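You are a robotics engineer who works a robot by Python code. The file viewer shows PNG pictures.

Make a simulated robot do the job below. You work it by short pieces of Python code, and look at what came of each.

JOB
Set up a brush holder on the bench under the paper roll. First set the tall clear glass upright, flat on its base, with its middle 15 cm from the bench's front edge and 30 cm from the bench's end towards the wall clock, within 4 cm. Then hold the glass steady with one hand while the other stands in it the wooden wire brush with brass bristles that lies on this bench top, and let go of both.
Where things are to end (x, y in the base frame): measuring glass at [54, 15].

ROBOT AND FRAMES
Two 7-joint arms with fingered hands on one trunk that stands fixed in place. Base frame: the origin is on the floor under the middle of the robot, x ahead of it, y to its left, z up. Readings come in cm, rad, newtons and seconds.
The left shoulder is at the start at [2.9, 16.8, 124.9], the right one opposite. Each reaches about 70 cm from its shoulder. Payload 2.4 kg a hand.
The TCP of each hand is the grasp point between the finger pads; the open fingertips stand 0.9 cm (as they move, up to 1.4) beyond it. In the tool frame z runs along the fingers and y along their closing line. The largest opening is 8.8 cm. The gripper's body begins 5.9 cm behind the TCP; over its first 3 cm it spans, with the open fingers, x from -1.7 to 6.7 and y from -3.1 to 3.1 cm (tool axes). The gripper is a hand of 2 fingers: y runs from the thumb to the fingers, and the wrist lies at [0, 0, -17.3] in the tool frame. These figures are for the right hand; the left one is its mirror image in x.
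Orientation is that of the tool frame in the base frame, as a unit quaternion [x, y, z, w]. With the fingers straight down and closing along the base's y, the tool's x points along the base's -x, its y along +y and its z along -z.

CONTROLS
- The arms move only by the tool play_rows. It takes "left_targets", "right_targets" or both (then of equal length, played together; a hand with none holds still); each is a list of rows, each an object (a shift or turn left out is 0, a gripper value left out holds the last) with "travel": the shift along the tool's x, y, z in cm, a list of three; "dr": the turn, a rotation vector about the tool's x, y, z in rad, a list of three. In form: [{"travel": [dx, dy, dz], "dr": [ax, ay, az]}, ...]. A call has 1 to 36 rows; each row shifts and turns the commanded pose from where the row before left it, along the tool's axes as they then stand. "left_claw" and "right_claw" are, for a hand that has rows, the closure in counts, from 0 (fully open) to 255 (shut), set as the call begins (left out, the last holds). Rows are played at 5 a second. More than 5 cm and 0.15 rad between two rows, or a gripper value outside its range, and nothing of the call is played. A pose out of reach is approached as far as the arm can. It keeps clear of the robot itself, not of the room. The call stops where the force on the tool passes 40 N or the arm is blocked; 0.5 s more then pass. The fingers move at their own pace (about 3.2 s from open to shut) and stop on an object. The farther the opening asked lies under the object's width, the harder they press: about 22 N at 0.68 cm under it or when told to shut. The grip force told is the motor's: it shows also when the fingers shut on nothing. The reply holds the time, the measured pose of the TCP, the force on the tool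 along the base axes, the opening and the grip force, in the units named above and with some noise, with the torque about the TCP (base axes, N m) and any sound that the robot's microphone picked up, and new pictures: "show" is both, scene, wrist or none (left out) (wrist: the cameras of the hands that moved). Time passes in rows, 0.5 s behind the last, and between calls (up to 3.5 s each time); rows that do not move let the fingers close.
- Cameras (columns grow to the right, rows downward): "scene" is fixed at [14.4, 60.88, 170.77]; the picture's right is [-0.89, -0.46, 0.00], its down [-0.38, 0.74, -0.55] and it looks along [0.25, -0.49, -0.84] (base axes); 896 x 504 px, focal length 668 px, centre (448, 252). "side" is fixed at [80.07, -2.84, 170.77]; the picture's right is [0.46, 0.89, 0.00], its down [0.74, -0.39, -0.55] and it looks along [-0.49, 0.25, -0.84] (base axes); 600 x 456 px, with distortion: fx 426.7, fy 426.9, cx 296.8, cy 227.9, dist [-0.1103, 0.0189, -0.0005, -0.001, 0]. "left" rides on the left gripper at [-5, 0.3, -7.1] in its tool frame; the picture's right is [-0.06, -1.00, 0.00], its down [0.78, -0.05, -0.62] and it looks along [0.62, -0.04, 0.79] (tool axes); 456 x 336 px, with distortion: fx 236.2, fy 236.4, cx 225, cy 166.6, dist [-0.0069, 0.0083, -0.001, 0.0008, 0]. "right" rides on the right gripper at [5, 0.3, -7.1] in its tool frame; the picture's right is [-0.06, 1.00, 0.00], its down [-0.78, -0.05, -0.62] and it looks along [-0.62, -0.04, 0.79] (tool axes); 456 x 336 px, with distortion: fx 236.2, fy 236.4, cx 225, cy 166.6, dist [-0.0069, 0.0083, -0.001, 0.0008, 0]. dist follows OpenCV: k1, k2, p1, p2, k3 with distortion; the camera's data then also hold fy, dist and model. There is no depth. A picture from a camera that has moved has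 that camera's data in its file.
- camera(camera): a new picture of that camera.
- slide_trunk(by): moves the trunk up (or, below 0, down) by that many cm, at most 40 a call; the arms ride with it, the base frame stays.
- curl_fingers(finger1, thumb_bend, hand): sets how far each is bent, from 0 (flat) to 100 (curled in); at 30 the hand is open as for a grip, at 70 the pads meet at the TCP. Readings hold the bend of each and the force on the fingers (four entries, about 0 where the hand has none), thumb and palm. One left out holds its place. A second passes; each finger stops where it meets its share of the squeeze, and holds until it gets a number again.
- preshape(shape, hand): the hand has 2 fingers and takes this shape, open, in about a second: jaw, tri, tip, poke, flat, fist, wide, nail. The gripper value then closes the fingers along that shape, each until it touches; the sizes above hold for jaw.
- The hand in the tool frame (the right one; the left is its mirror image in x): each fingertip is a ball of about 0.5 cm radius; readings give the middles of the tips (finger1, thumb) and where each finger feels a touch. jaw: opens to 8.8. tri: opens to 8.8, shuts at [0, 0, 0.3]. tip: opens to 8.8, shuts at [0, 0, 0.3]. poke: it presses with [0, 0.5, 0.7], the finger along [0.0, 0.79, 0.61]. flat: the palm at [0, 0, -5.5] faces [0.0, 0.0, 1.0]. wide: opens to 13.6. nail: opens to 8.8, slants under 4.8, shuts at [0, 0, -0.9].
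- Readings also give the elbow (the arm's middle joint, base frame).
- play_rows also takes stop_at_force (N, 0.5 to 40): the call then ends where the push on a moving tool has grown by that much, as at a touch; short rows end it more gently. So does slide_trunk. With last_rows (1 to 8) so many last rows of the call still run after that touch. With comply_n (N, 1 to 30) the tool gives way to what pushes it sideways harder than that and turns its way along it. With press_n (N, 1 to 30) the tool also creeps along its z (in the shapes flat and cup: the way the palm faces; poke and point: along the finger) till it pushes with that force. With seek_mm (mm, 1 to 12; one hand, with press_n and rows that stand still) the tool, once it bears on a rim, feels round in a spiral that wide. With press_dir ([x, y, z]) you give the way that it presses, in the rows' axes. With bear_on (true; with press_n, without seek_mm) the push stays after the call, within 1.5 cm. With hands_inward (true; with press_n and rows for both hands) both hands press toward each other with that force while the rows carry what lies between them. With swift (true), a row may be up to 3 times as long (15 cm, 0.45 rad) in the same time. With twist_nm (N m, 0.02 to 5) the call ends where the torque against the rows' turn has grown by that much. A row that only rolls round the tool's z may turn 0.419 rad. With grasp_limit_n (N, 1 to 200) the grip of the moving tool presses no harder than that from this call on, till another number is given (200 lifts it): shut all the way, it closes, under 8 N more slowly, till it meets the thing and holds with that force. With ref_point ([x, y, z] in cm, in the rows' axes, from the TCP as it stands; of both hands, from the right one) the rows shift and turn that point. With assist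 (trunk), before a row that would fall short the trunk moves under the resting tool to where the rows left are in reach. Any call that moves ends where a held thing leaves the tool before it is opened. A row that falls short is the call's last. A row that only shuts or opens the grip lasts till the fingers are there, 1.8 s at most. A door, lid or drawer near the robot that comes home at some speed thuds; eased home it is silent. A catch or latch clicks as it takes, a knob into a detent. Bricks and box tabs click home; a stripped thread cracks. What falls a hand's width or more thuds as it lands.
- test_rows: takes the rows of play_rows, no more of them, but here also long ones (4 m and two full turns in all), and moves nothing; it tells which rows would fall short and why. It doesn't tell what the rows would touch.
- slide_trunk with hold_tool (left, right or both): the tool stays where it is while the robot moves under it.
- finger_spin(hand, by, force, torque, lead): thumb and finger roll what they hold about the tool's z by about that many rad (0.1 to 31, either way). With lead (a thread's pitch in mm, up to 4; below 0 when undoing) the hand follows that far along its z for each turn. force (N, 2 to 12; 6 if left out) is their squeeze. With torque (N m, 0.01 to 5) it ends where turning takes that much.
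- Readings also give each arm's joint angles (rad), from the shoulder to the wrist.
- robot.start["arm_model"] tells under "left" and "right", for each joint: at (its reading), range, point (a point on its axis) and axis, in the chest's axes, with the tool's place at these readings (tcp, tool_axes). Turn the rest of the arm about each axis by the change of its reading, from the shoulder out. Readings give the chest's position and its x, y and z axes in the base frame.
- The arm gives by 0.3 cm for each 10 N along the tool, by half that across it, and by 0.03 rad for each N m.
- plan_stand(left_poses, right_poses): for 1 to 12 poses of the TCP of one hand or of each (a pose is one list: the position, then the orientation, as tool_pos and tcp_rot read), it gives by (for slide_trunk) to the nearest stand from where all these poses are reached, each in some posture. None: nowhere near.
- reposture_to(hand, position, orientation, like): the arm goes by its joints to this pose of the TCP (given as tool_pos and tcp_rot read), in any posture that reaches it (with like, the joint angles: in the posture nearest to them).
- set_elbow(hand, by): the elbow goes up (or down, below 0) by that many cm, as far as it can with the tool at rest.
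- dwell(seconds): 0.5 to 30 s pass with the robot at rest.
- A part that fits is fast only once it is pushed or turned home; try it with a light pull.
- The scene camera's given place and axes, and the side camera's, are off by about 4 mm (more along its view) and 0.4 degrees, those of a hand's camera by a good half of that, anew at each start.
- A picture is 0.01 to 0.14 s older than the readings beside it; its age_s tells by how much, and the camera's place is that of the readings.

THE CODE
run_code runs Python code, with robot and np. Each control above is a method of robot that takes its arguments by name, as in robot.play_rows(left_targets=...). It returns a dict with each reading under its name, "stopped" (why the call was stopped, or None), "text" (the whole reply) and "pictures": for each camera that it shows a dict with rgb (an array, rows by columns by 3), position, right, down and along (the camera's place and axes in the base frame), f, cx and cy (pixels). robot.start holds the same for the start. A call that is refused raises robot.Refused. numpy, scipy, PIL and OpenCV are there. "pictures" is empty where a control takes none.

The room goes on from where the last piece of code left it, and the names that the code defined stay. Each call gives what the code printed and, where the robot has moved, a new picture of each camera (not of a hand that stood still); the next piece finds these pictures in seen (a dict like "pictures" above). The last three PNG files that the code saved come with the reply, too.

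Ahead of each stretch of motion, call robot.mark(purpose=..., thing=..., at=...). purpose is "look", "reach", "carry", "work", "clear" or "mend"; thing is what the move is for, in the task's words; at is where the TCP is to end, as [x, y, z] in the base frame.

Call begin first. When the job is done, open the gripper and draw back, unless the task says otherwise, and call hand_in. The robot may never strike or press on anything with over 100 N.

Request:
begin()

```text
The code runs in /workdir/runs/start0.
time_s: 0.0
left_tool_pos: [30.11, 35.39, 117.8]
left_tcp_rot: [0.0, 1.0, 0.0, 0.0]
left_ft_force: [0.1, -0.3, 0.2]
left_ft_torque: [0.02, -0.01, 0.05]
left_opening: 8.79
left_grasp_force: 0.1
left_shape: jaw
left_bend: [30.0, 30.0]
left_finger forces: [0.1, 0.0, 0.1, 0.1, 0.1, 0.0]
left_fingertips: [[-0.05, 4.88, 0.29], [0.04, -4.96, 0.27]]
left_joint angles: [1.157, 1.438, -0.677, 1.936, 1.679, -2.007, 2.065]
left_elbow: [8.54, 43.7, 124.46]
right_tool_pos: [37.58, 6.51, 113.22]
right_tcp_rot: [-0.001, 1.0, 0.0, 0.0]
right_ft_force: [0.1, 0.9, -0.8]
right_ft_torque: [-0.01, 0.0, -0.02]
right_opening: 8.79
right_grasp_force: 0.1
right_shape: jaw
right_bend: [30.0, 30.0]
right_finger forces: [0.0, 0.0, 0.0, 0.1, 0.1, 0.0]
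right_fingertips: [[0.0, 4.84, 0.41], [-0.03, -4.83, 0.36]]
right_joint angles: [1.417, 0.051, -1.114, 1.503, 1.328, -1.995, -0.216]
right_elbow: [29.54, -15.75, 121.02]
trunk travel left (down, up): [-47.8, 37.1]
chest position: [1.33, 0.25, 125.04]
chest axes: [[0.9992, 0.0003, -0.0388], [-0.0004, 1.0, -0.0018], [0.0388, 0.0018, 0.9992]]
at 0 s; pictures: scene, right, left, side
```

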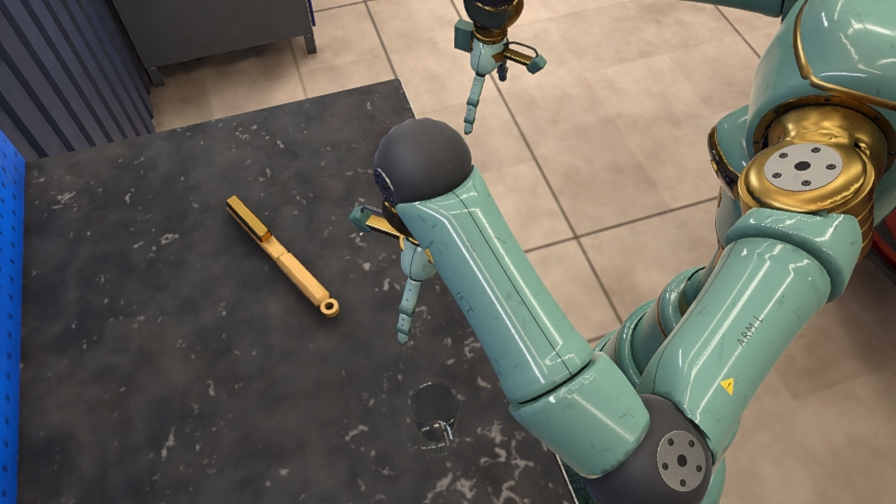

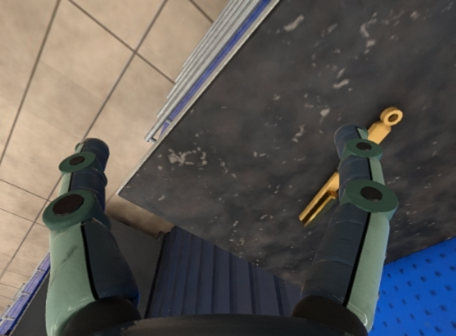

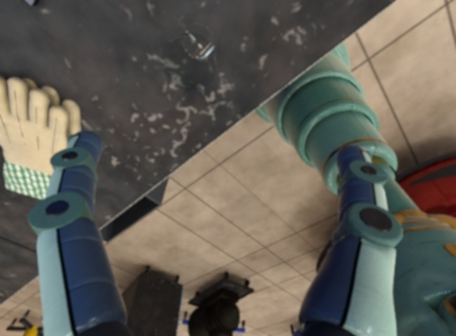

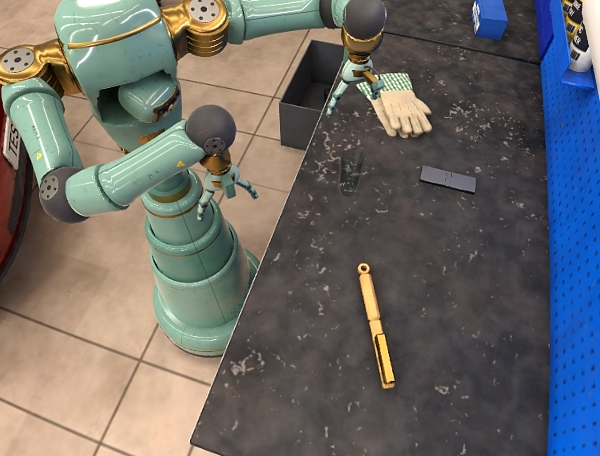

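```python
import cv2, json
from PIL import Image
from scipy.spatial.transform import Rotation as Rot
st=robot.start
print(st.keys())
for k,p in st['pictures'].items():
    print(k,{a:b for a,b in p.items() if a!='rgb'},p['rgb'].shape)
print(st['arm_model'])
def crop(p,box,s,name):
    im=Image.fromarray(np.asarray(p['rgb']).astype(np.uint8)).crop(box)
    im=im.resize((im.width*s,im.height*s),Image.BICUBIC); im.save(name)
P=st['pictures']
crop(P['scene'],(380,360,500,480),8,'a.png')
crop(P['side'],(310,120,400,220),9,'b.png')
crop(P['left'],(150,0,260,90),8,'c.png')
```

```text
dict_keys(['stopped', 'text', 'time_s', 'left_tool_pos', 'left_tcp_rot', 'left_ft_force', 'left_ft_torque', 'left_opening', 'left_grasp_force', 'left_shape', 'left_bend', 'left_finger forces', 'left_fingertips', 'left_joint angles', 'left_elbow', 'right_tool_pos', 'right_tcp_rot', 'right_ft_force', 'right_ft_torque', 'right_opening', 'right_grasp_force', 'right_shape', 'right_bend', 'right_finger forces', 'right_fingertips', 'right_joint angles', 'right_elbow', 'trunk travel left (down, up)', 'chest position', 'chest axes', 'pictures', 'arm_model'])
scene {'position': array([ 14.4 ,  60.88, 170.77]), 'right': array([-0.8901, -0.4558,  0.    ]), 'down': array([-0.3807,  0.7434, -0.55  ]), 'along': array([ 0.2507, -0.4895, -0.8352]), 'f': 668.1, 'cx': 448.0, 'cy': 252.0, 'age_s': 0.028} (504, 896, 3)
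right {'position': array([ 32.67,   6.73, 120.3 ]), 'right': array([ 6.040e-02,  9.982e-01, -3.000e-04]), 'down': array([ 0.7846, -0.0472,  0.6183]), 'along': array([ 0.617 , -0.0377, -0.786 ]), 'f': 236.2, 'cx': 225.0, 'cy': 166.6, 'fy': 236.4, 'dist': array([-0.0069,  0.0083, -0.001 ,  0.0008,  0.    ]), 'model': 'radial', 'age_s': 0.045} (336, 456, 3)
left {'position': array([ 35.06,  35.55, 125.05]), 'right': array([ 6.26e-02, -9.98e-01,  8.00e-04]), 'down': array([-0.7841, -0.0487,  0.6187]), 'along': array([-0.6174, -0.0393, -0.7856]), 'f': 236.2, 'cx': 225.0, 'cy': 166.6, 'fy': 236.4, 'dist': array([-0.0069,  0.0083, -0.001 ,  0.0008,  0.    ]), 'model': 'radial', 'age_s': 0.05} (336, 456, 3)
side {'position': array([ 80.07,  -2.84, 170.77]), 'right': array([0.4621, 0.8868, 0.    ]), 'down': array([ 0.7421, -0.3867, -0.5475]), 'along': array([-0.4855,  0.253 , -0.8368]), 'f': 426.7, 'cx': 296.8, 'cy': 227.9, 'fy': 426.9, 'dist': array([-0.1103,  0.0189, -0.0005, -0.001 ,  0.    ]), 'model': 'radial', 'age_s': 0.05} (456, 600, 3)
{'left': {'at': [1.1568, 1.43798, -0.67701, 1.93487, 1.67936, -2.00765, 2.0656], 'range': [[-1.15192, 2.96706], [-0.40143, 2.56563], [-2.56563, 2.56563], [0.03491, 2.51327], [-2.86234, 2.86234], [-2.00713, 2.00713], [-3.00197, 3.00197]], 'point': [[1.61, 10.14, 0.05], [1.61, 16.55, 0.06], [2.6, 24.59, -0.35], [7.31, 43.13, -0.04], [14.71, 42.15, 3.91], [27.95, 34.83, 11.62], [28.17, 34.84, 6.12]], 'axis': [[0.0001, -1.0, -0.0018], [0.3995, -0.0017, 0.9167], [-0.1213, -0.9913, 0.0511], [0.458, -0.1016, -0.8831], [-0.7797, 0.4312, -0.4539], [-0.4741, -0.8802, -0.0219], [-0.0407, -0.0029, 0.9992]], 'slides': [False, False, False, False, False, False, False], 'tcp': [28.65, 34.88, -5.68], 'tool_axes': [[-0.9992, -0.0003, -0.0407], [-0.0004, 1.0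, 0.0029], [0.0407, 0.0029, -0.9992]]}, 'right': {'at': [1.41721, 0.04992, -1.11335, 1.50273, 1.3282, -1.99421, -0.21625], 'range': [[-1.15192, 2.96706], [-0.40143, 2.56563], [-2.56563, 2.56563], [0.03491, 2.51327], [-2.86234, 2.86234], [-2.00713, 2.00713], [-3.00197, 3.00197]], 'point': [[1.62, -10.6, 0.01], [1.62, -17.01, 0.0], [9.63, -17.41, -1.22], [28.62, -15.89, -2.87], [32.72, -9.09, 0.0], [35.73, 6.02, 7.13], [35.96, 6.03, 1.64]], 'axis': [[0.0001, -1.0, -0.0018], [-0.15, 0.0018, -0.9887], [0.9875, -0.0495, -0.1499], [0.1128, -0.4427, 0.8895], [0.1773, 0.8899, 0.4203], [0.9761, -0.2134, 0.04], [0.0413, 0.002, -0.9991]], 'slides': [False, False, False, False, False, False, False], 'tcp': [36.45, 6.05, -10.16], 'tool_axes': [[-0.9991, -0.0012, -0.0413], [-0.0013, 1.0, 0.0019], [0.0413, 0.002, -0.9991]]}}
at 0 s; pictures: a.png, b.png, c.png
```

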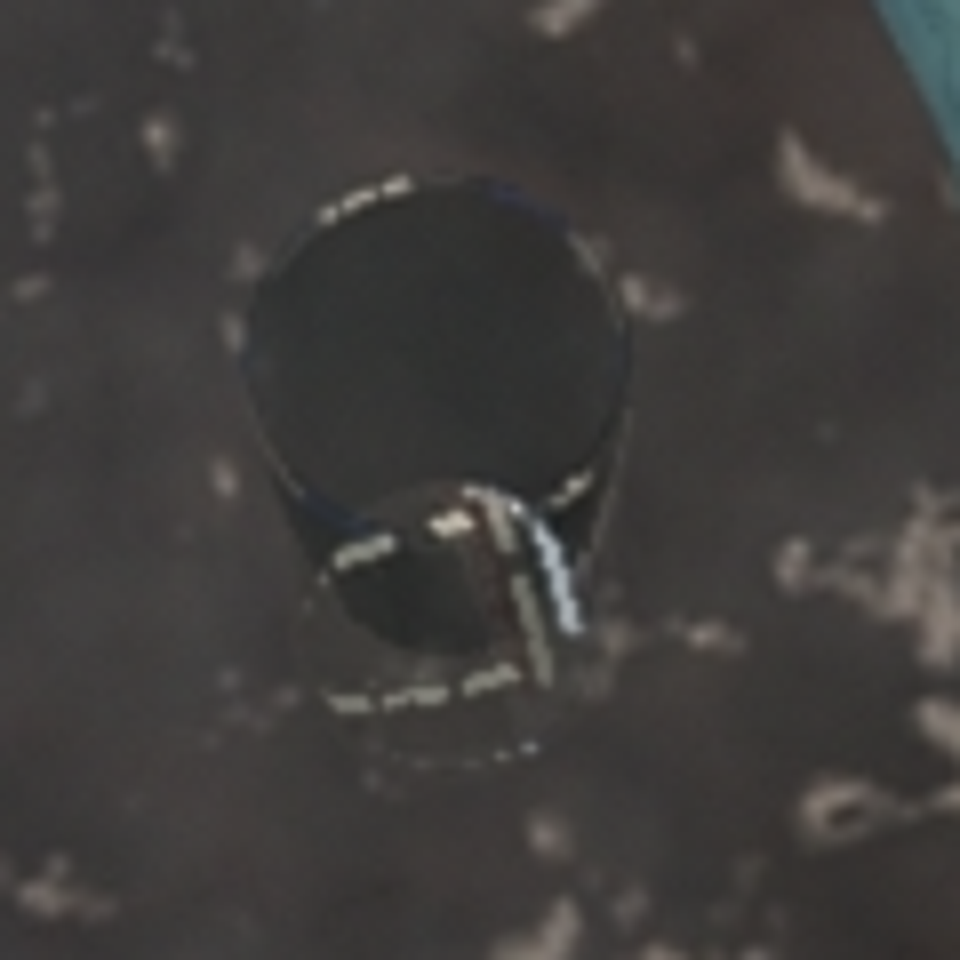

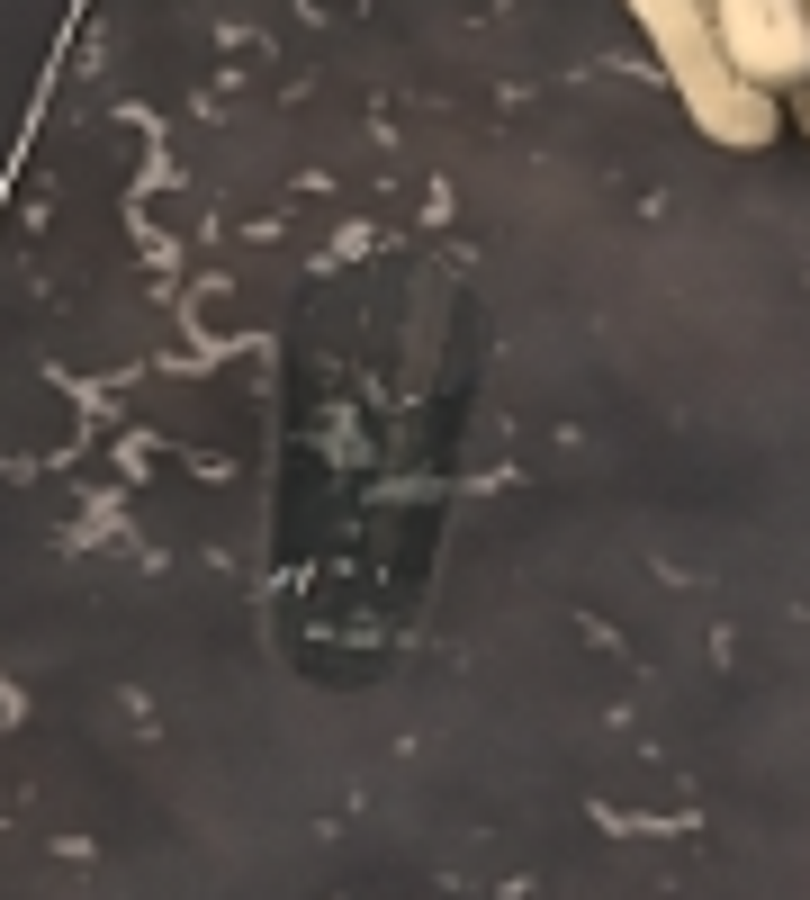

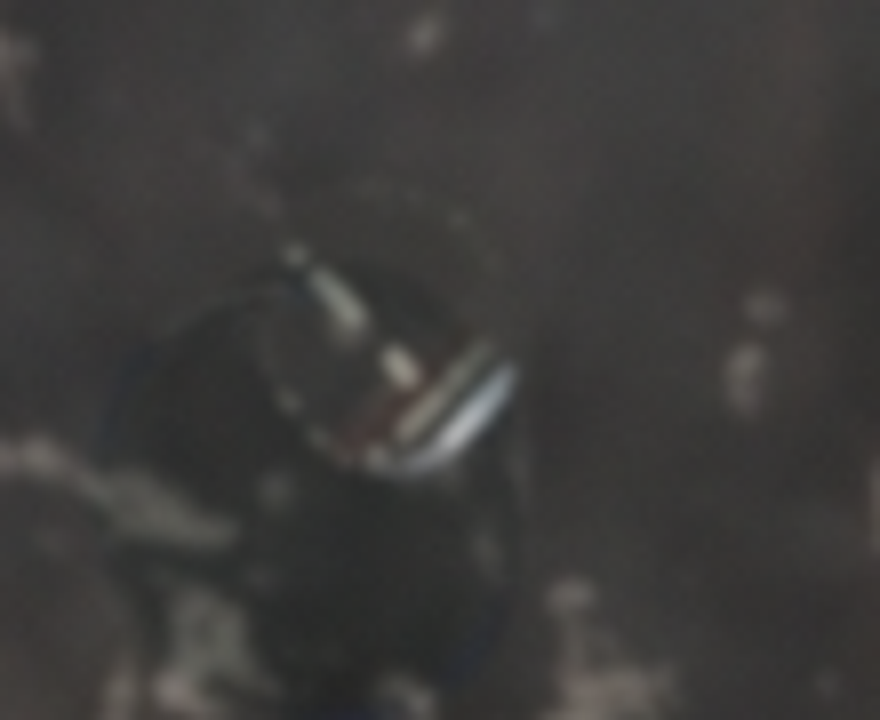

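```python
def Kd(p):
    K=np.array([[p['f'],0,p['cx']],[0,p.get('fy',p['f']),p['cy']],[0,0,1.]])
    return K,np.array(p.get('dist',np.zeros(5)),float)
def ray(p,uv):
    K,d=Kd(p)
    n=cv2.undistortPoints(np.array([[uv]],float),K,d)[0,0]
    v=n[0]*np.array(p['right'])+n[1]*np.array(p['down'])+np.array(p['along'])
    return np.array(p['position'],float),v/np.linalg.norm(v)
def proj(p,X):
    X=np.atleast_2d(X).astype(float)-np.array(p['position'])
    C=np.stack([X@p['right'],X@p['down'],X@p['along']],1)
    K,d=Kd(p)
    return cv2.projectPoints(C,np.zeros(3),np.zeros(3),K,d)[0][:,0]
def onz(p,uv,z):
    o,v=ray(p,uv); return o+v*(z-o[2])/v[2]
def tri(obs):
    A=np.zeros((3,3));b=np.zeros(3);R=[]
    for p,uv in obs:
        o,v=ray(p,uv);M=np.eye(3)-np.outer(v,v);A+=M;b+=M@o;R.append((o,M))
    X=np.linalg.solve(A,b)
    return X.round(2),[round(float(np.linalg.norm(M@(X-o))),2) for o,M in R]
print('corner',tri([(P['scene'],(398.5,79)),(P['side'],(191,443)),(P['right'],(117,194))]))
print('ring',tri([(P['scene'],(330,306.5)),(P['side'],(363.5,268.5)),(P['right'],(392,116))]))
print('glass top',tri([(P['scene'],(434.4,404.7)),(P['side'],(353,157))]))
print('glass bot',tri([(P['scene'],(436.3,438)),(P['side'],(348,188)),(P['left'],(198.5,41))]))
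crop(P['scene'],(210,180,360,330),7,'a.png')
crop(P['side'],(330,250,420,400),7,'b.png')
crop(P['right'],(280,90,420,240),7,'c.png')
```

```text
corner (array([ 63.91, -16.14,  87.9 ]), [0.38, 0.32, 0.26])
ring (array([48.96, 29.13, 90.13]), [0.17, 0.26, 0.14])
glass top (array([ 27.93,  38.24, 100.11]), [0.24, 0.24])
glass bot (array([27.99, 38.45, 88.87]), [0.44, 0.01, 0.44])
at 0 s; pictures: a.png, b.png, c.png
```

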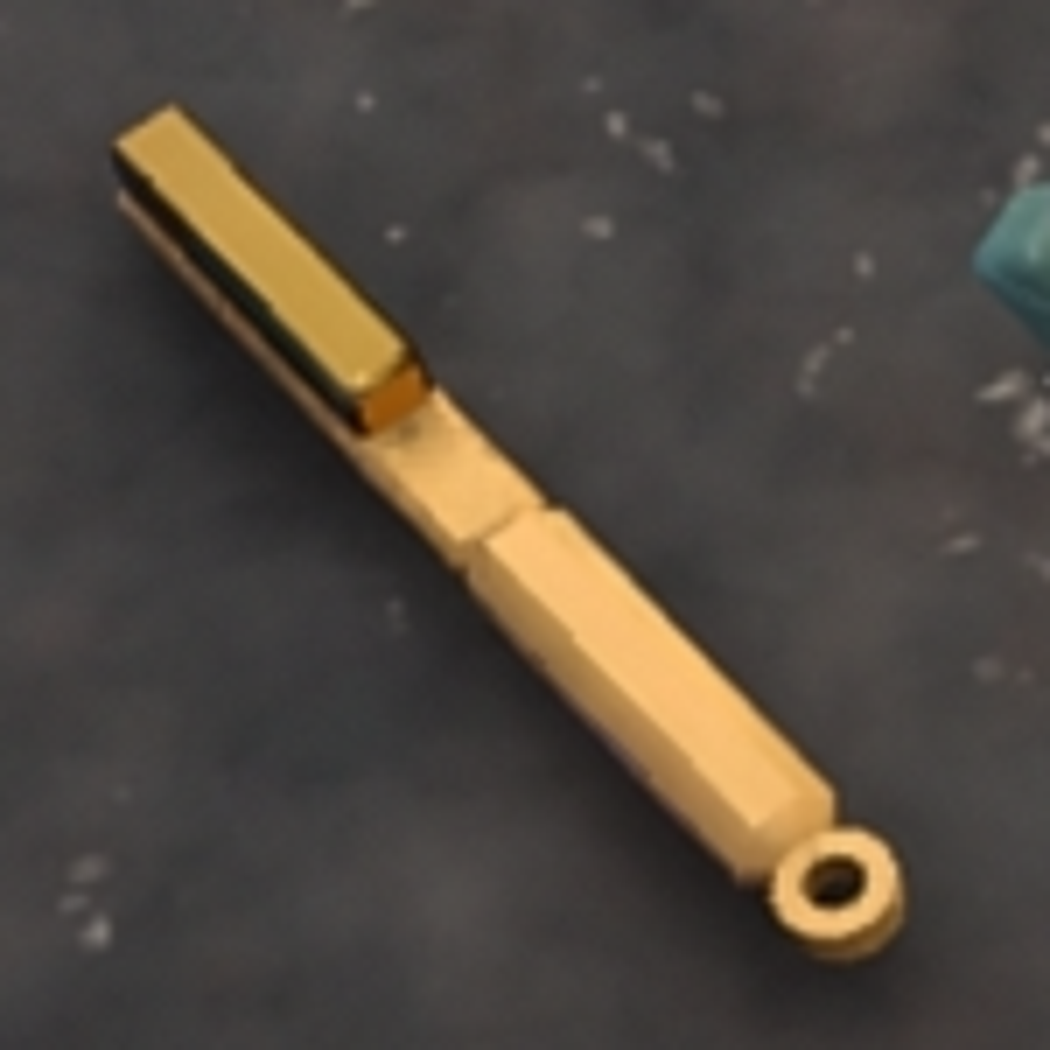

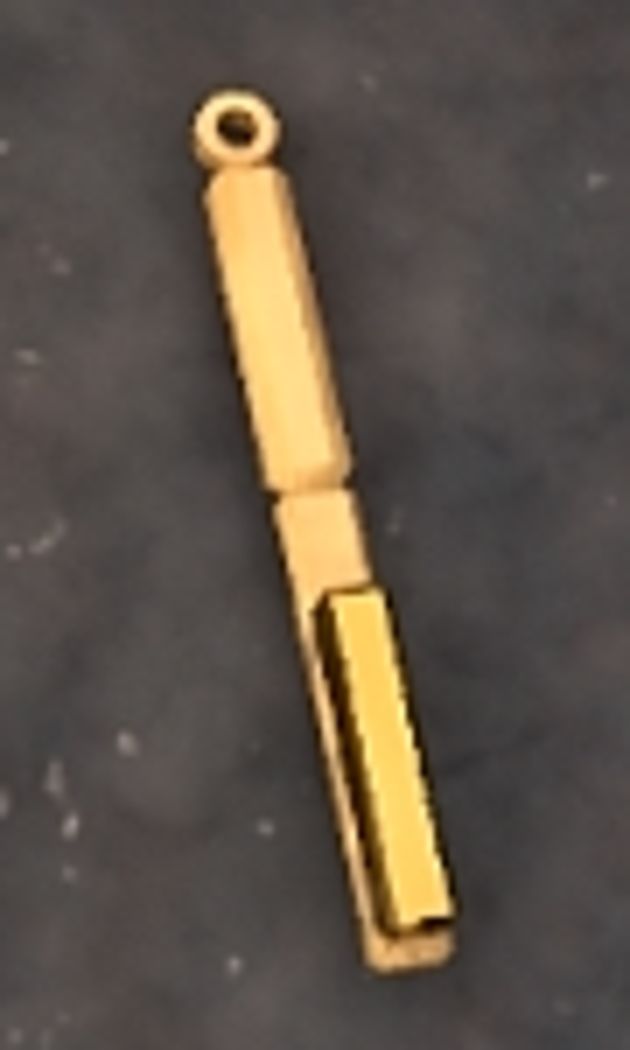

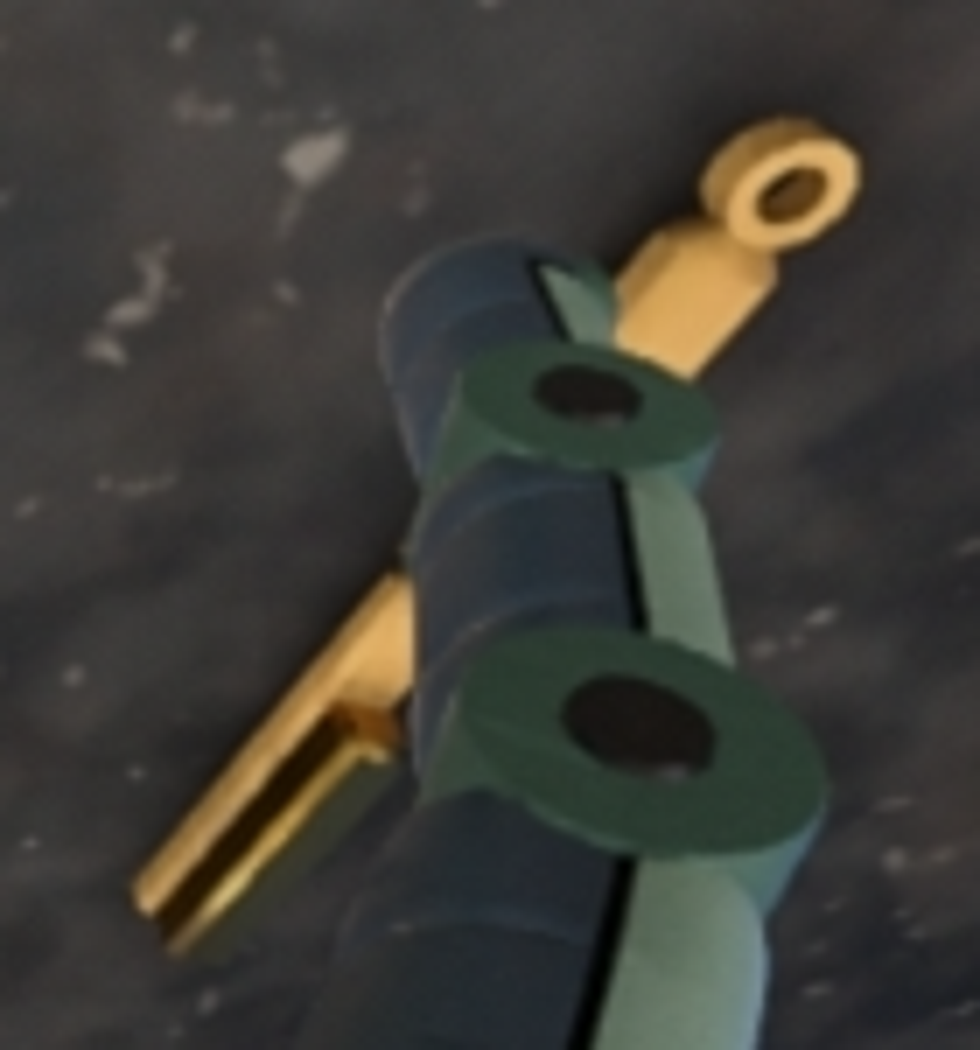

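```python
S=lambda x,y:(210+x/7-.5,180+y/7-.5)
D=lambda x,y:(330+x/7-.5,250+y/7-.5)
Rr=lambda x,y:(280+x/7-.5,90+y/7-.5)
sc,sd,rc,lc=P['scene'],P['side'],P['right'],P['left']
print('ring top',tri([(sc,S(836,882)),(sd,D(237,125)),(rc,Rr(792,195))]))
print('bristle top far end',tri([(sc,S(146,126)),(sd,D(424,920))]))
print('bristle top near end',tri([(sc,S(382,372)),(sd,D(357,592))]))
print('handle/neck',tri([(sc,S(515,522)),(sd,D(312,488))]))
print('handle/ring',tri([(sc,S(785,805)),(sd,D(250,180))]))
for z in (88,89,90):
    print(z,'tip',onz(sd,D(412,968),z),onz(sd,D(368,965),z),onz(sd,D(455,958),z))
    print('handle w',onz(sd,D(238,350),z),onz(sd,D(322,335),z), onz(sc,S(600,730),z),onz(sc,S(690,640),z))
zb=88.3
for uv in [(191,443),(260,266),(320,119)]: print('front',onz(sd,uv,zb))
for uv in [(398.5,79),(413,112),(560,461),(577,500)]: print('front sc',onz(sc,uv,zb))
for uv in [(398.5,79),(155,132),(26,160)]: print('end sc',onz(sc,uv,zb))
# marks on bench for height
crop(sc,(0,60,600,504),2,'a.png')
crop(sd,(180,0,600,456),2,'b.png')
```

```text
ring top (array([48.96, 29.12, 90.48]), [0.08, 0.22, 0.18])
bristle top far end (array([71.61, 20.72, 91.72]), [0.03, 0.03])
bristle top near end (array([63.25, 23.88, 91.97]), [0.14, 0.14])
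handle/neck (array([59.66, 24.97, 90.29]), [0.18, 0.18])
handle/ring (array([50.75, 28.37, 90.98]), [0.2, 0.2])
88 tip [72.16632294 20.85692841 88.        ] [71.52476695 19.84556896 88.        ] [72.50549239 22.03829841 88.        ]
handle w [54.46041079 26.31120682 88.        ] [55.23778498 28.82102222 88.        ] [56.30950908 27.25795658 88.        ] [55.87718551 24.59450387 88.        ]
89 tip [72.26181257 20.57062989 89.        ] [71.62800766 19.57148935 89.        ] [72.5968843  21.73772697 89.        ]
handle w [54.76981745 25.9590115  89.        ] [55.53779966 28.43850413 89.        ] [55.80317213 27.66416708 89.        ] [55.37607176 25.03289334 89.        ]
90 tip [72.35730221 20.28433137 90.        ] [71.73124836 19.29740975 90.        ] [72.6882762  21.43715553 90.        ]
handle w [55.07922411 25.60681617 90.        ] [55.83781434 28.05598604 90.        ] [55.29683519 28.07037759 90.        ] [54.874958  25.4712828 90.       ]
front [ 64.17561882 -15.81227989  88.3       ]
front [37.32729622 10.36626165 88.3       ]
front [ 2.96358425 44.66718562 88.3       ]
front sc [ 63.82951679 -16.28628807  88.3       ]
front sc [ 57.59742226 -10.30145767  88.3       ]
front sc [12.95821431 33.58629607 88.3       ]
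front sc [ 9.44229848 36.95244285 88.3       ]
end sc [ 63.82951679 -16.28628807  88.3       ]
end sc [93.84924199 13.49407817 88.3       ]
end sc [108.3681045   27.87228413  88.3       ]
at 0 s; pictures: a.png, b.png
```

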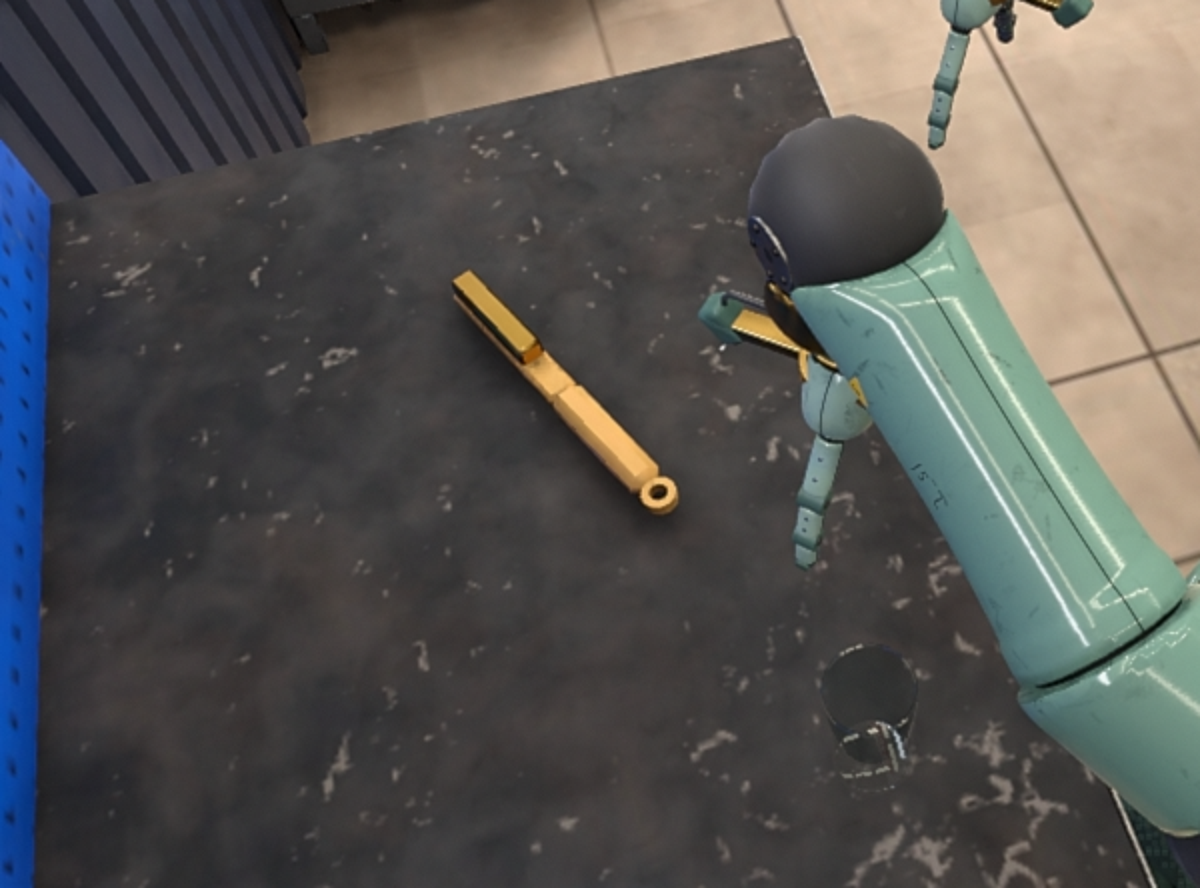

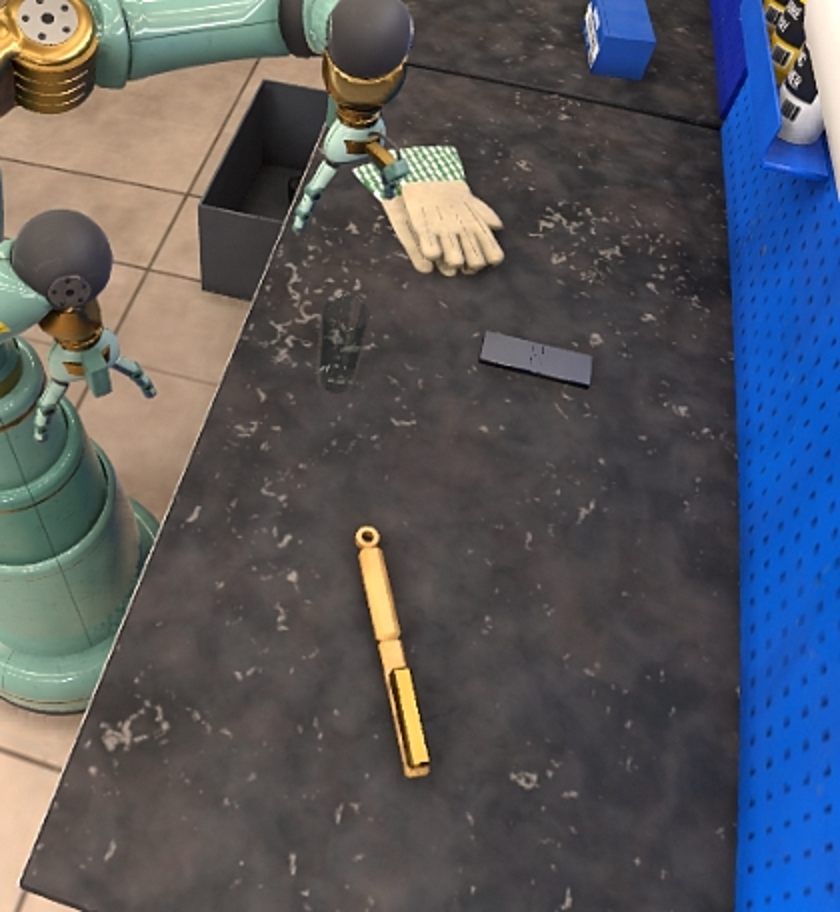

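```python
def frame(z,y):
    z=np.array(z,float);z/=np.linalg.norm(z);y=np.array(y,float);y-=z*(y@z);y/=np.linalg.norm(y)
    return np.stack([np.cross(y,z),y,z],1)
def pose(p,R): return [float(a) for a in p]+[float(a) for a in Rot.from_matrix(R).as_quat()]
u=np.array([72.3-48.96,20.5-29.12,0]);u/=np.linalg.norm(u);n=np.array([-u[1],u[0],0]);Z=np.array([0,0,1.])
g=np.array([61.3,24.5,89.5])
for th in (-10,0,10,20,25,30,35,45,60):
    t=np.radians(th);out=[]
    for s in (1,-1):
        R=frame(np.sin(t)*u-np.cos(t)*Z,s*n)
        for h in ('left','right'):
            try:
                r=robot.plan_stand(**{h+'_poses':[pose(g,R)]}); out.append((h,s,r.get('by')))
            except Exception as e: out.append((h,s,str(e)[:60]))
    print(th,out)
print(r)
```

```text
-10 [('left', 1, None), ('right', 1, None), ('left', -1, None), ('right', -1, None)]
0 [('left', 1, None), ('right', 1, None), ('left', -1, None), ('right', -1, None)]
10 [('left', 1, None), ('right', 1, None), ('left', -1, None), ('right', -1, None)]
20 [('left', 1, None), ('right', 1, None), ('left', -1, None), ('right', -1, None)]
25 [('left', 1, -30.0), ('right', 1, None), ('left', -1, -30.0), ('right', -1, None)]
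30 [('left', 1, -30.0), ('right', 1, None), ('left', -1, -30.0), ('right', -1, None)]
35 [('left', 1, -30.0), ('right', 1, None), ('left', -1, -30.0), ('right', -1, None)]
45 [('left', 1, -30.0), ('right', 1, None), ('left', -1, -30.0), ('right', -1, None)]
60 [('left', 1, -30.0), ('right', 1, None), ('left', -1, -30.0), ('right', -1, None)]
{'stopped': None, 'text': 'by: None', 'by': None, 'pictures': {}}
at 0 s; pictures: scene, side
```

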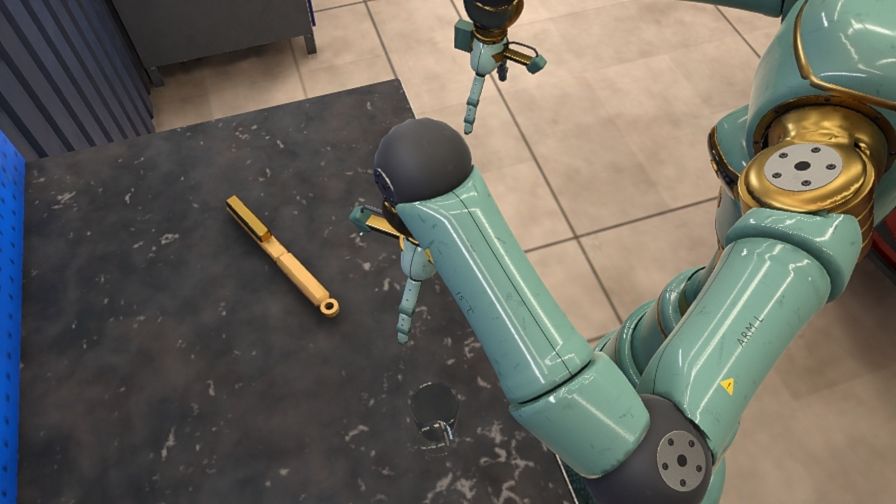

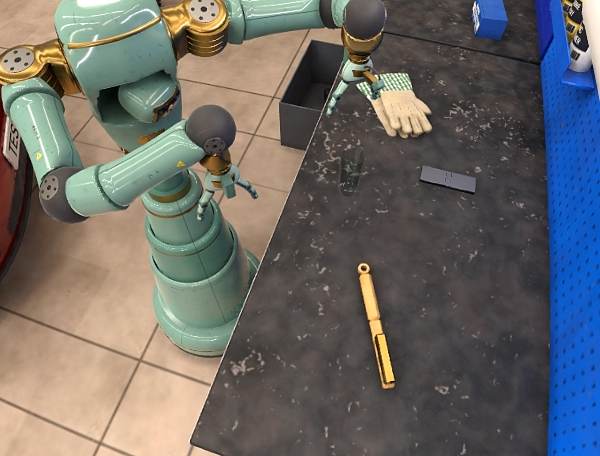

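```python
def avg(cam,n=6):
    ims=[]
    for i in range(n):
        p=robot.camera(camera=cam)['pictures'][cam]; ims.append(np.asarray(p['rgb'],float))
    p=dict(p);p['rgb']=np.mean(ims,0);return p
A0={c:avg(c) for c in ('scene','side','left','right')}
def view(p,box,s,gain=1,off=0,curves=(),pts=()):
    a=np.clip((np.asarray(p['rgb'],np.float32)-off)*gain,0,255)
    a=a[box[1]:box[3],box[0]:box[2]]
    a=np.ascontiguousarray(np.clip(cv2.resize(a,None,fx=s,fy=s,interpolation=cv2.INTER_CUBIC),0,255).astype(np.uint8))
    for c in curves:
        q=(proj(p,c)-box[:2]+.5)*s
        for x,y in q: cv2.circle(a,(int(x),int(y)),1,(255,0,0),-1)
    for c in pts:
        q=(proj(p,c)-box[:2]+.5)*s
        for x,y in q: cv2.circle(a,(int(x),int(y)),4,(0,255,0),1)
    return a
def save(a,n): Image.fromarray(a).save(n)
def circ(c,r,k=40):
    t=np.linspace(0,2*np.pi,k,endpoint=False);return np.array(c)+r*np.stack([np.cos(t),np.sin(t),0*t],1)
cs=[circ([28,38.3,100.1],2.67),circ([28,38.3,88.4],2.3)]
save(view(A0['scene'],(390,370,480,470),9,3,25,cs),'a.png')
save(view(A0['side'],(320,135,385,205),13,3,25,cs),'b.png')
save(view(A0['left'],(140,5,250,120),8,3,25,cs),'c.png')
```

```text
at 0 s; pictures: a.png, b.png, c.png
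```

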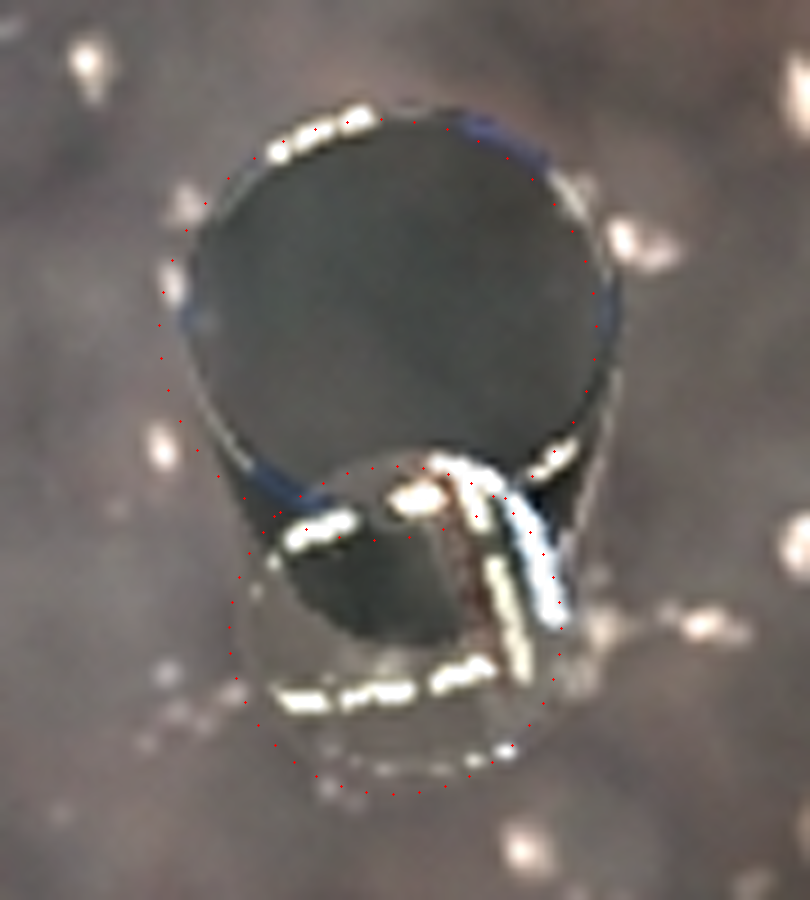

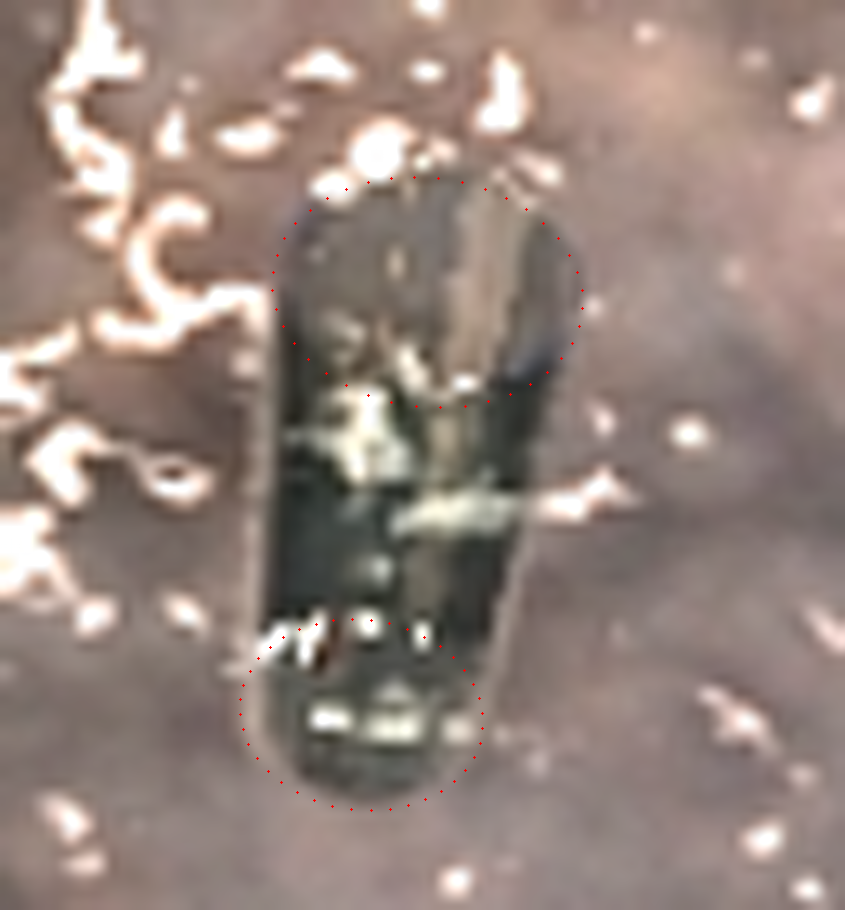

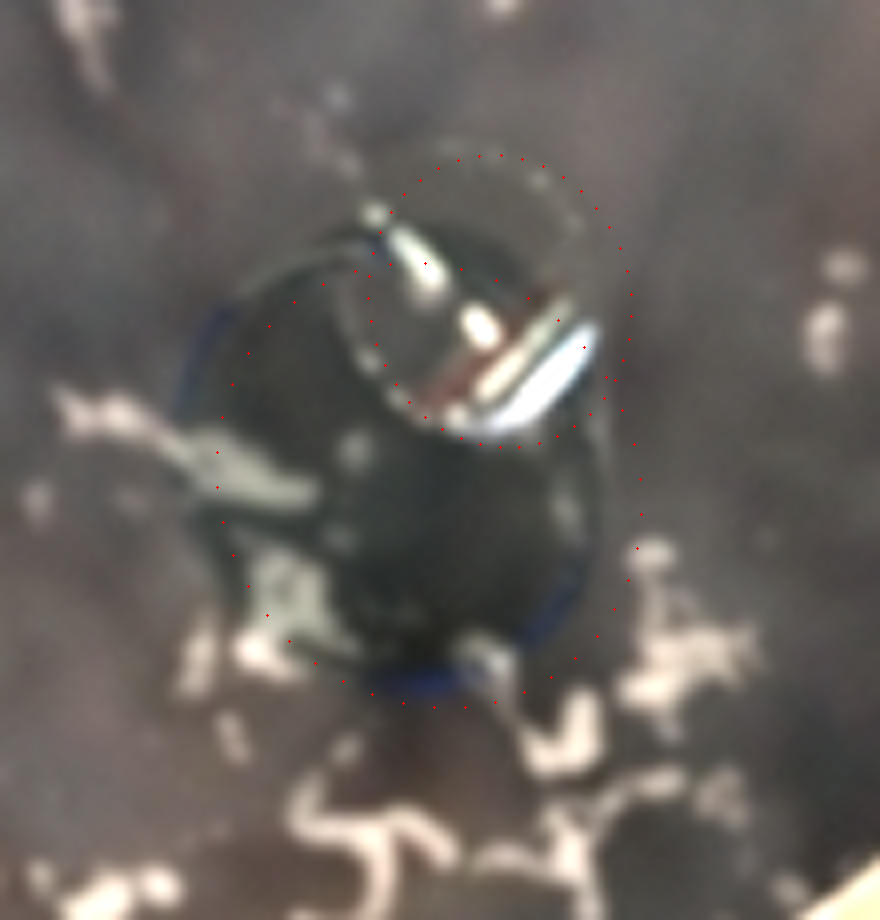

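```python
from scipy.optimize import least_squares
CAL={c:np.zeros(6) for c in ('scene','side','left','right')}
def corr(p,c,cal=None):
    d=(cal or CAL)[c]
    Rm=np.stack([p['right'],p['down'],p['along']],1)
    q=dict(p);q['position']=np.array(p['position'])+Rm@d[:3]
    Rn=Rm@Rot.from_rotvec(d[3:]).as_matrix()
    q['right'],q['down'],q['along']=Rn.T
    return q
RES=0.12;X0,Y0=5,-18;NX,NY=750,750
gx,gy=np.meshgrid(X0+RES*np.arange(NX),Y0+RES*np.arange(NY))
def rect(p,z):
    W=np.stack([gx.ravel(),gy.ravel(),np.full(gx.size,z)],1)
    Xc=W-np.array(p['position']);C=np.stack([Xc@p['right'],Xc@p['down'],Xc@p['along']],1)
    K,d=Kd(p);x=C[:,0]/C[:,2];y=C[:,1]/C[:,2];r2=x*x+y*y
    f=1+d[0]*r2+d[1]*r2*r2
    xd=x*f+2*d[2]*x*y+d[3]*(r2+2*x*x);yd=y*f+d[2]*(r2+2*y*y)+2*d[3]*x*y
    U=(K[0,0]*xd+K[0,2]).reshape(gx.shape).astype(np.float32);V=(K[1,1]*yd+K[1,2]).reshape(gx.shape).astype(np.float32)
    h,w=p['rgb'].shape[:2]
    ok=(C[:,2].reshape(gx.shape)>1)&(U>1)&(V>1)&(U<w-2)&(V<h-2)&(r2.reshape(gx.shape)<1.6)
    ok&=((gx-64)*.703+(gy+16)*.711>0.8)&(-(gx-64)*.711+(gy+16)*.703>0.8)
    im=cv2.remap(np.asarray(p['rgb'],np.float32),U,V,cv2.INTER_LINEAR)
    g=im.mean(2);g=cv2.GaussianBlur(g,(0,0),1.5)-cv2.GaussianBlur(g,(0,0),8)
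    return g,ok,im
def matches(views,z,H=22,SR=12,thr=.8):
    Rs=[rect(corr(p,c),z) for c,p in views];M=[]
    for i in range(len(views)):
        for j in range(i+1,len(views)):
            k=0
            for y in range(H+SR,NY-H-SR,30):
                for x in range(H+SR,NX-H-SR,30):
                    if not(Rs[i][1][y-H:y+H+1,x-H:x+H+1].all() and Rs[j][1][y-H:y+H+1,x-H:x+H+1].all()):continue
                    T=Rs[i][0][y-H:y+H+1,x-H:x+H+1]
                    col=Rs[i][2][y-H-6:y+H+7,x-H-6:x+H+7]
                    if T.std()<1.5 or (col.max(2)-col.min(2)).max()>45:continue
                    r=cv2.matchTemplate(Rs[j][0][y-H-SR:y+H+SR+1,x-H-SR:x+H+SR+1],T,cv2.TM_CCOEFF_NORMED)
                    _,m,_,(a,b)=cv2.minMaxLoc(r)
                    if m<thr or a in(0,2*SR) or b in(0,2*SR):continue
                    da=.5*(r[b,a-1]-r[b,a+1])/(r[b,a-1]-2*m+r[b,a+1]);db=.5*(r[b-1,a]-r[b+1,a])/(r[b-1,a]-2*m+r[b+1,a])
                    Wi=[X0+RES*x,Y0+RES*y,z];Wj=[X0+RES*(x+a+da-SR),Y0+RES*(y+b+db-SR),z]
                    ui=proj(corr(views[i][1],views[i][0]),Wi)[0];uj=proj(corr(views[j][1],views[j][0]),Wj)[0]
                    M.append((views[i],ui,views[j],uj));k+=1
            print(views[i][0],views[j][0],k,end='; ')
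    return M
def nrm(p,uv):
    K,d=Kd(p);n=cv2.undistortPoints(np.array([[uv]],float),K,d)[0,0];return np.array([n[0],n[1],1])
CN=['scene','side','left','right']
def solve(M,zfix=None,known=()):
    def pack(k):
        return (np.array([CN.index(m[k][0]) for m in M]),np.array([m[k][1]['position'] for m in M]),np.array([np.stack([m[k][1][a] for a in('right','down','along')],1) for m in M]),np.array([nrm(m[k][1],m[k+1]) for m in M]))
    A,B=pack(0),pack(2)
    def hit(D,x):
        ci,o,Rm,nn=D;d=x[:24].reshape(4,6)
        o=o+np.einsum('nij,nj->ni',Rm,d[ci,:3]);v=np.einsum('nij,nj->ni',Rm,Rot.from_rotvec(d[ci,3:]).apply(nn))
        return (o+v*((x[24]-o[:,2])/v[:,2])[:,None])[:,:2]
    sig=np.array([[.3,.3,.5,.005,.005,.005]]*2+[[.17,.17,.25,.003,.003,.003]]*2).ravel()
    def f(x):
        e=(hit(A,x)-hit(B,x)).ravel()/.08
        e=np.sign(e)*np.sqrt(2*np.log1p(e*e/2))
        ex=[] if zfix is None else [(x[24]-zfix)/.05]
        cal={c:x[6*i:6*i+6] for i,c in enumerate(CN)}
        for c,p,uv,W,s in known: ex+=list((proj(corr(p,c,cal),W)[0]-uv)/s)
        return np.r_[e,x[:24]/sig,ex]
    s=least_squares(f,np.r_[np.concatenate([CAL[c] for c in CN]),88.3],x_scale=np.r_[sig,.3])
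    e=hit(A,s.x)-hit(B,s.x)
    print('\nz',s.x[24],'+-',np.sqrt(np.linalg.inv(s.jac.T@s.jac)[24,24]),'med err',np.median(np.linalg.norm(e,axis=1)))
    for i,c in enumerate(CN): CAL[c]=s.x[6*i:6*i+6];print(c,CAL[c].round(4))
    return s.x[24]
M0=matches([(c,A0[c]) for c in CN],88.3)
zb=solve(M0)
C0={c:corr(A0[c],c) for c in CN}
V=lambda box,s,x,y:(box[0]+x/s-.5,box[1]+y/s-.5)
print('top',tri([(C0['scene'],V((390,370),9,400,308)),(C0['side'],V((320,135),13,428,280)),(C0['left'],V((140,5),8,388,474))]))
print('bot',tri([(C0['scene'],V((390,370),9,410,615)),(C0['side'],V((320,135),13,368,705)),(C0['left'],V((140,5),8,467,295))]))
```

```text
scene side 123; scene left 6; scene right 35; side left 31; side right 59; left right 0; 
z 87.93106274249234 +- 0.22175577438924804 med err 0.023258493494447308
scene [-0.2733  0.2391  0.0584 -0.0037  0.0004  0.0043]
side [-0.0562  0.2322 -0.2827 -0.      0.0017  0.0007]
left [ 0.1777  0.0701  0.2436 -0.0015  0.0025 -0.0022]
right [ 0.1443  0.0589 -0.1926  0.0006 -0.0016 -0.001 ]
top (array([27.98, 38.56, 99.91]), [0.05, 0.03, 0.07])
bot (array([27.97, 38.65, 88.15]), [0.03, 0.05, 0.07])
at 0 s; pictures: none, as the robot has not moved
```

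```python
sc,sd,rc,lc=C0['scene'],C0['side'],C0['right'],C0['left']
print('ring top',tri([(sc,S(836,882)),(sd,D(237,125)),(rc,Rr(792,195))]))
print('bristle top far end',tri([(sc,S(146,126)),(sd,D(424,920))]))
print('bristle top near end',tri([(sc,S(382,372)),(sd,D(357,592))]))
print('neck start top',tri([(sc,S(505,522)),(sd,D(315,492))]))
print('handle/ring',tri([(sc,S(778,800)),(sd,D(250,180))]))
print('tip',onz(sd,D(412,968),88.3),onz(sd,D(368,965),88.3),onz(sd,D(455,958),88.3))
AM=st['arm_model']
def fk(h,q,cp,cA):
    m=AM[h];Rm=np.eye(3);t=np.zeros(3);pts=[];axs=[]
    for i in range(7):
        p=np.array(m['point'][i]);a=np.array(m['axis'][i])
        pts.append(Rm@p+t);axs.append(Rm@a)
        Ri=Rot.from_rotvec(a*(q[i]-m['at'][i])).as_matrix()
        t=Rm@(p-Ri@p)+t;Rm=Rm@Ri
    C=np.array(cA).T
    return C@(Rm@np.array(m['tcp'])+t)+cp, C@Rm@np.array(m['tool_axes']).T, np.array(pts)@C.T+cp, np.array(axs)@C.T
cp0=np.array(st['chest position']);cA0=st['chest axes']
for h in('left','right'):
    p,Rm,pts,_=fk(h,st[h+'_joint angles'],cp0,cA0);print(p,Rm.round(2),pts.round(1),sep='\n')
def side_frame(az,pitch,s):
    # az: heading of the fingers, pitch: degrees below horizontal, s=+1: y to the left of heading
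    a,b=np.radians(az),np.radians(pitch)
    return frame([np.cos(a)*np.cos(b),np.sin(a)*np.cos(b),-np.sin(b)],s*np.array([-np.sin(a),np.cos(a),0]))
def rows_from(poses):
    out=[]
    for (p0,R0),(p1,R1) in zip(poses[:-1],poses[1:]):
        out.append({'travel':[float(a) for a in R0.T@(np.array(p1)-p0)],'dr':[float(a) for a in Rot.from_matrix(R0.T@R1).as_rotvec()]})
    return out
def cur(r,h): return np.array(r[h+'_tool_pos'],float),Rot.from_quat(r[h+'_tcp_rot']).as_matrix()
r=robot.test_rows(left_targets=rows_from([cur(st,'left'),(np.array([28,38.6,96.5]),side_frame(20,45,1))]))
print(r)
r=robot.test_rows(right_targets=rows_from([cur(st,'right'),(np.array([44,3,110]),side_frame(50,20,-1))]))
print(r)
r=robot.test_rows(right_targets=rows_from([cur(st,'right'),(np.array([44,3,110]),side_frame(50,20,1))]))
print(r)
save(view(A0['side'],(170,100,280,230),8),'a.png')
save(view(A0['scene'],(430,0,560,140),7),'b.png')
```

```text
ring top (array([49.1 , 29.46, 90.04]), [0.0, 0.04, 0.04])
bristle top far end (array([71.9 , 20.88, 90.97]), [0.0, 0.0])
bristle top near end (array([63.47, 24.09, 91.26]), [0.08, 0.08])
neck start top (array([60.03, 25.25, 89.56]), [0.07, 0.07])
handle/ring (array([50.98, 28.63, 90.46]), [0.06, 0.06])
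tip [72.54488949 20.68014842 88.3       ] [71.90325541 19.67156707 88.3       ] [72.88504806 21.85887698 88.3       ]
[ 29.72877171  35.11016545 118.19443427]
[[-1.  0.  0.]
 [ 0.  1.  0.]
 [-0.  0. -1.]]
[[  2.9  10.4 125. ]
 [  2.9  16.8 125. ]
 [  3.9  24.8 124.5]
 [  8.6  43.4 124.6]
 [ 16.2  42.4 128.3]
 [ 29.7  35.1 135.5]
 [ 29.7  35.1 130. ]]
[ 37.36885193   6.23871568 113.43705245]
[[-1. -0.  0.]
 [-0.  1. -0.]
 [-0. -0. -1.]]
[[  3.  -10.3 125. ]
 [  3.  -16.8 125. ]
 [ 10.9 -17.2 123.5]
 [ 29.8 -15.7 121.1]
 [ 34.   -8.9 123.8]
 [ 37.3   6.3 130.7]
 [ 37.3   6.3 125.2]]
{'stopped': None, 'text': 'every row is in reach\nleft fingertips at the last pose, as now bent (base frame): [[26.3, 43.1, 96.5], [29.7, 33.8, 96.5]]', 'every row is in reach': '', 'left fingertips at the last pose, as now bent (base frame)': [[26.3, 43.1, 96.5], [29.7, 33.8, 96.5]], 'pictures': {}}
{'stopped': None, 'text': 'every row is in reach\nright fingertips at the last pose, as now bent (base frame): [[47.9, 0.0, 110.0], [40.4, 6.2, 110.0]]', 'every row is in reach': '', 'right fingertips at the last pose, as now bent (base frame)': [[47.9, 0.0, 110.0], [40.4, 6.2, 110.0]], 'pictures': {}}
{'stopped': None, 'text': 'every row is in reach\nright fingertips at the last pose, as now bent (base frame): [[40.4, 6.3, 109.9], [47.9, -0.1, 110.0]]', 'every row is in reach': '', 'right fingertips at the last pose, as now bent (base frame)': [[40.4, 6.3, 109.9], [47.9, -0.1, 110.0]], 'pictures': {}}
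at 0 s; pictures: scene, side, a.png, b.png
```

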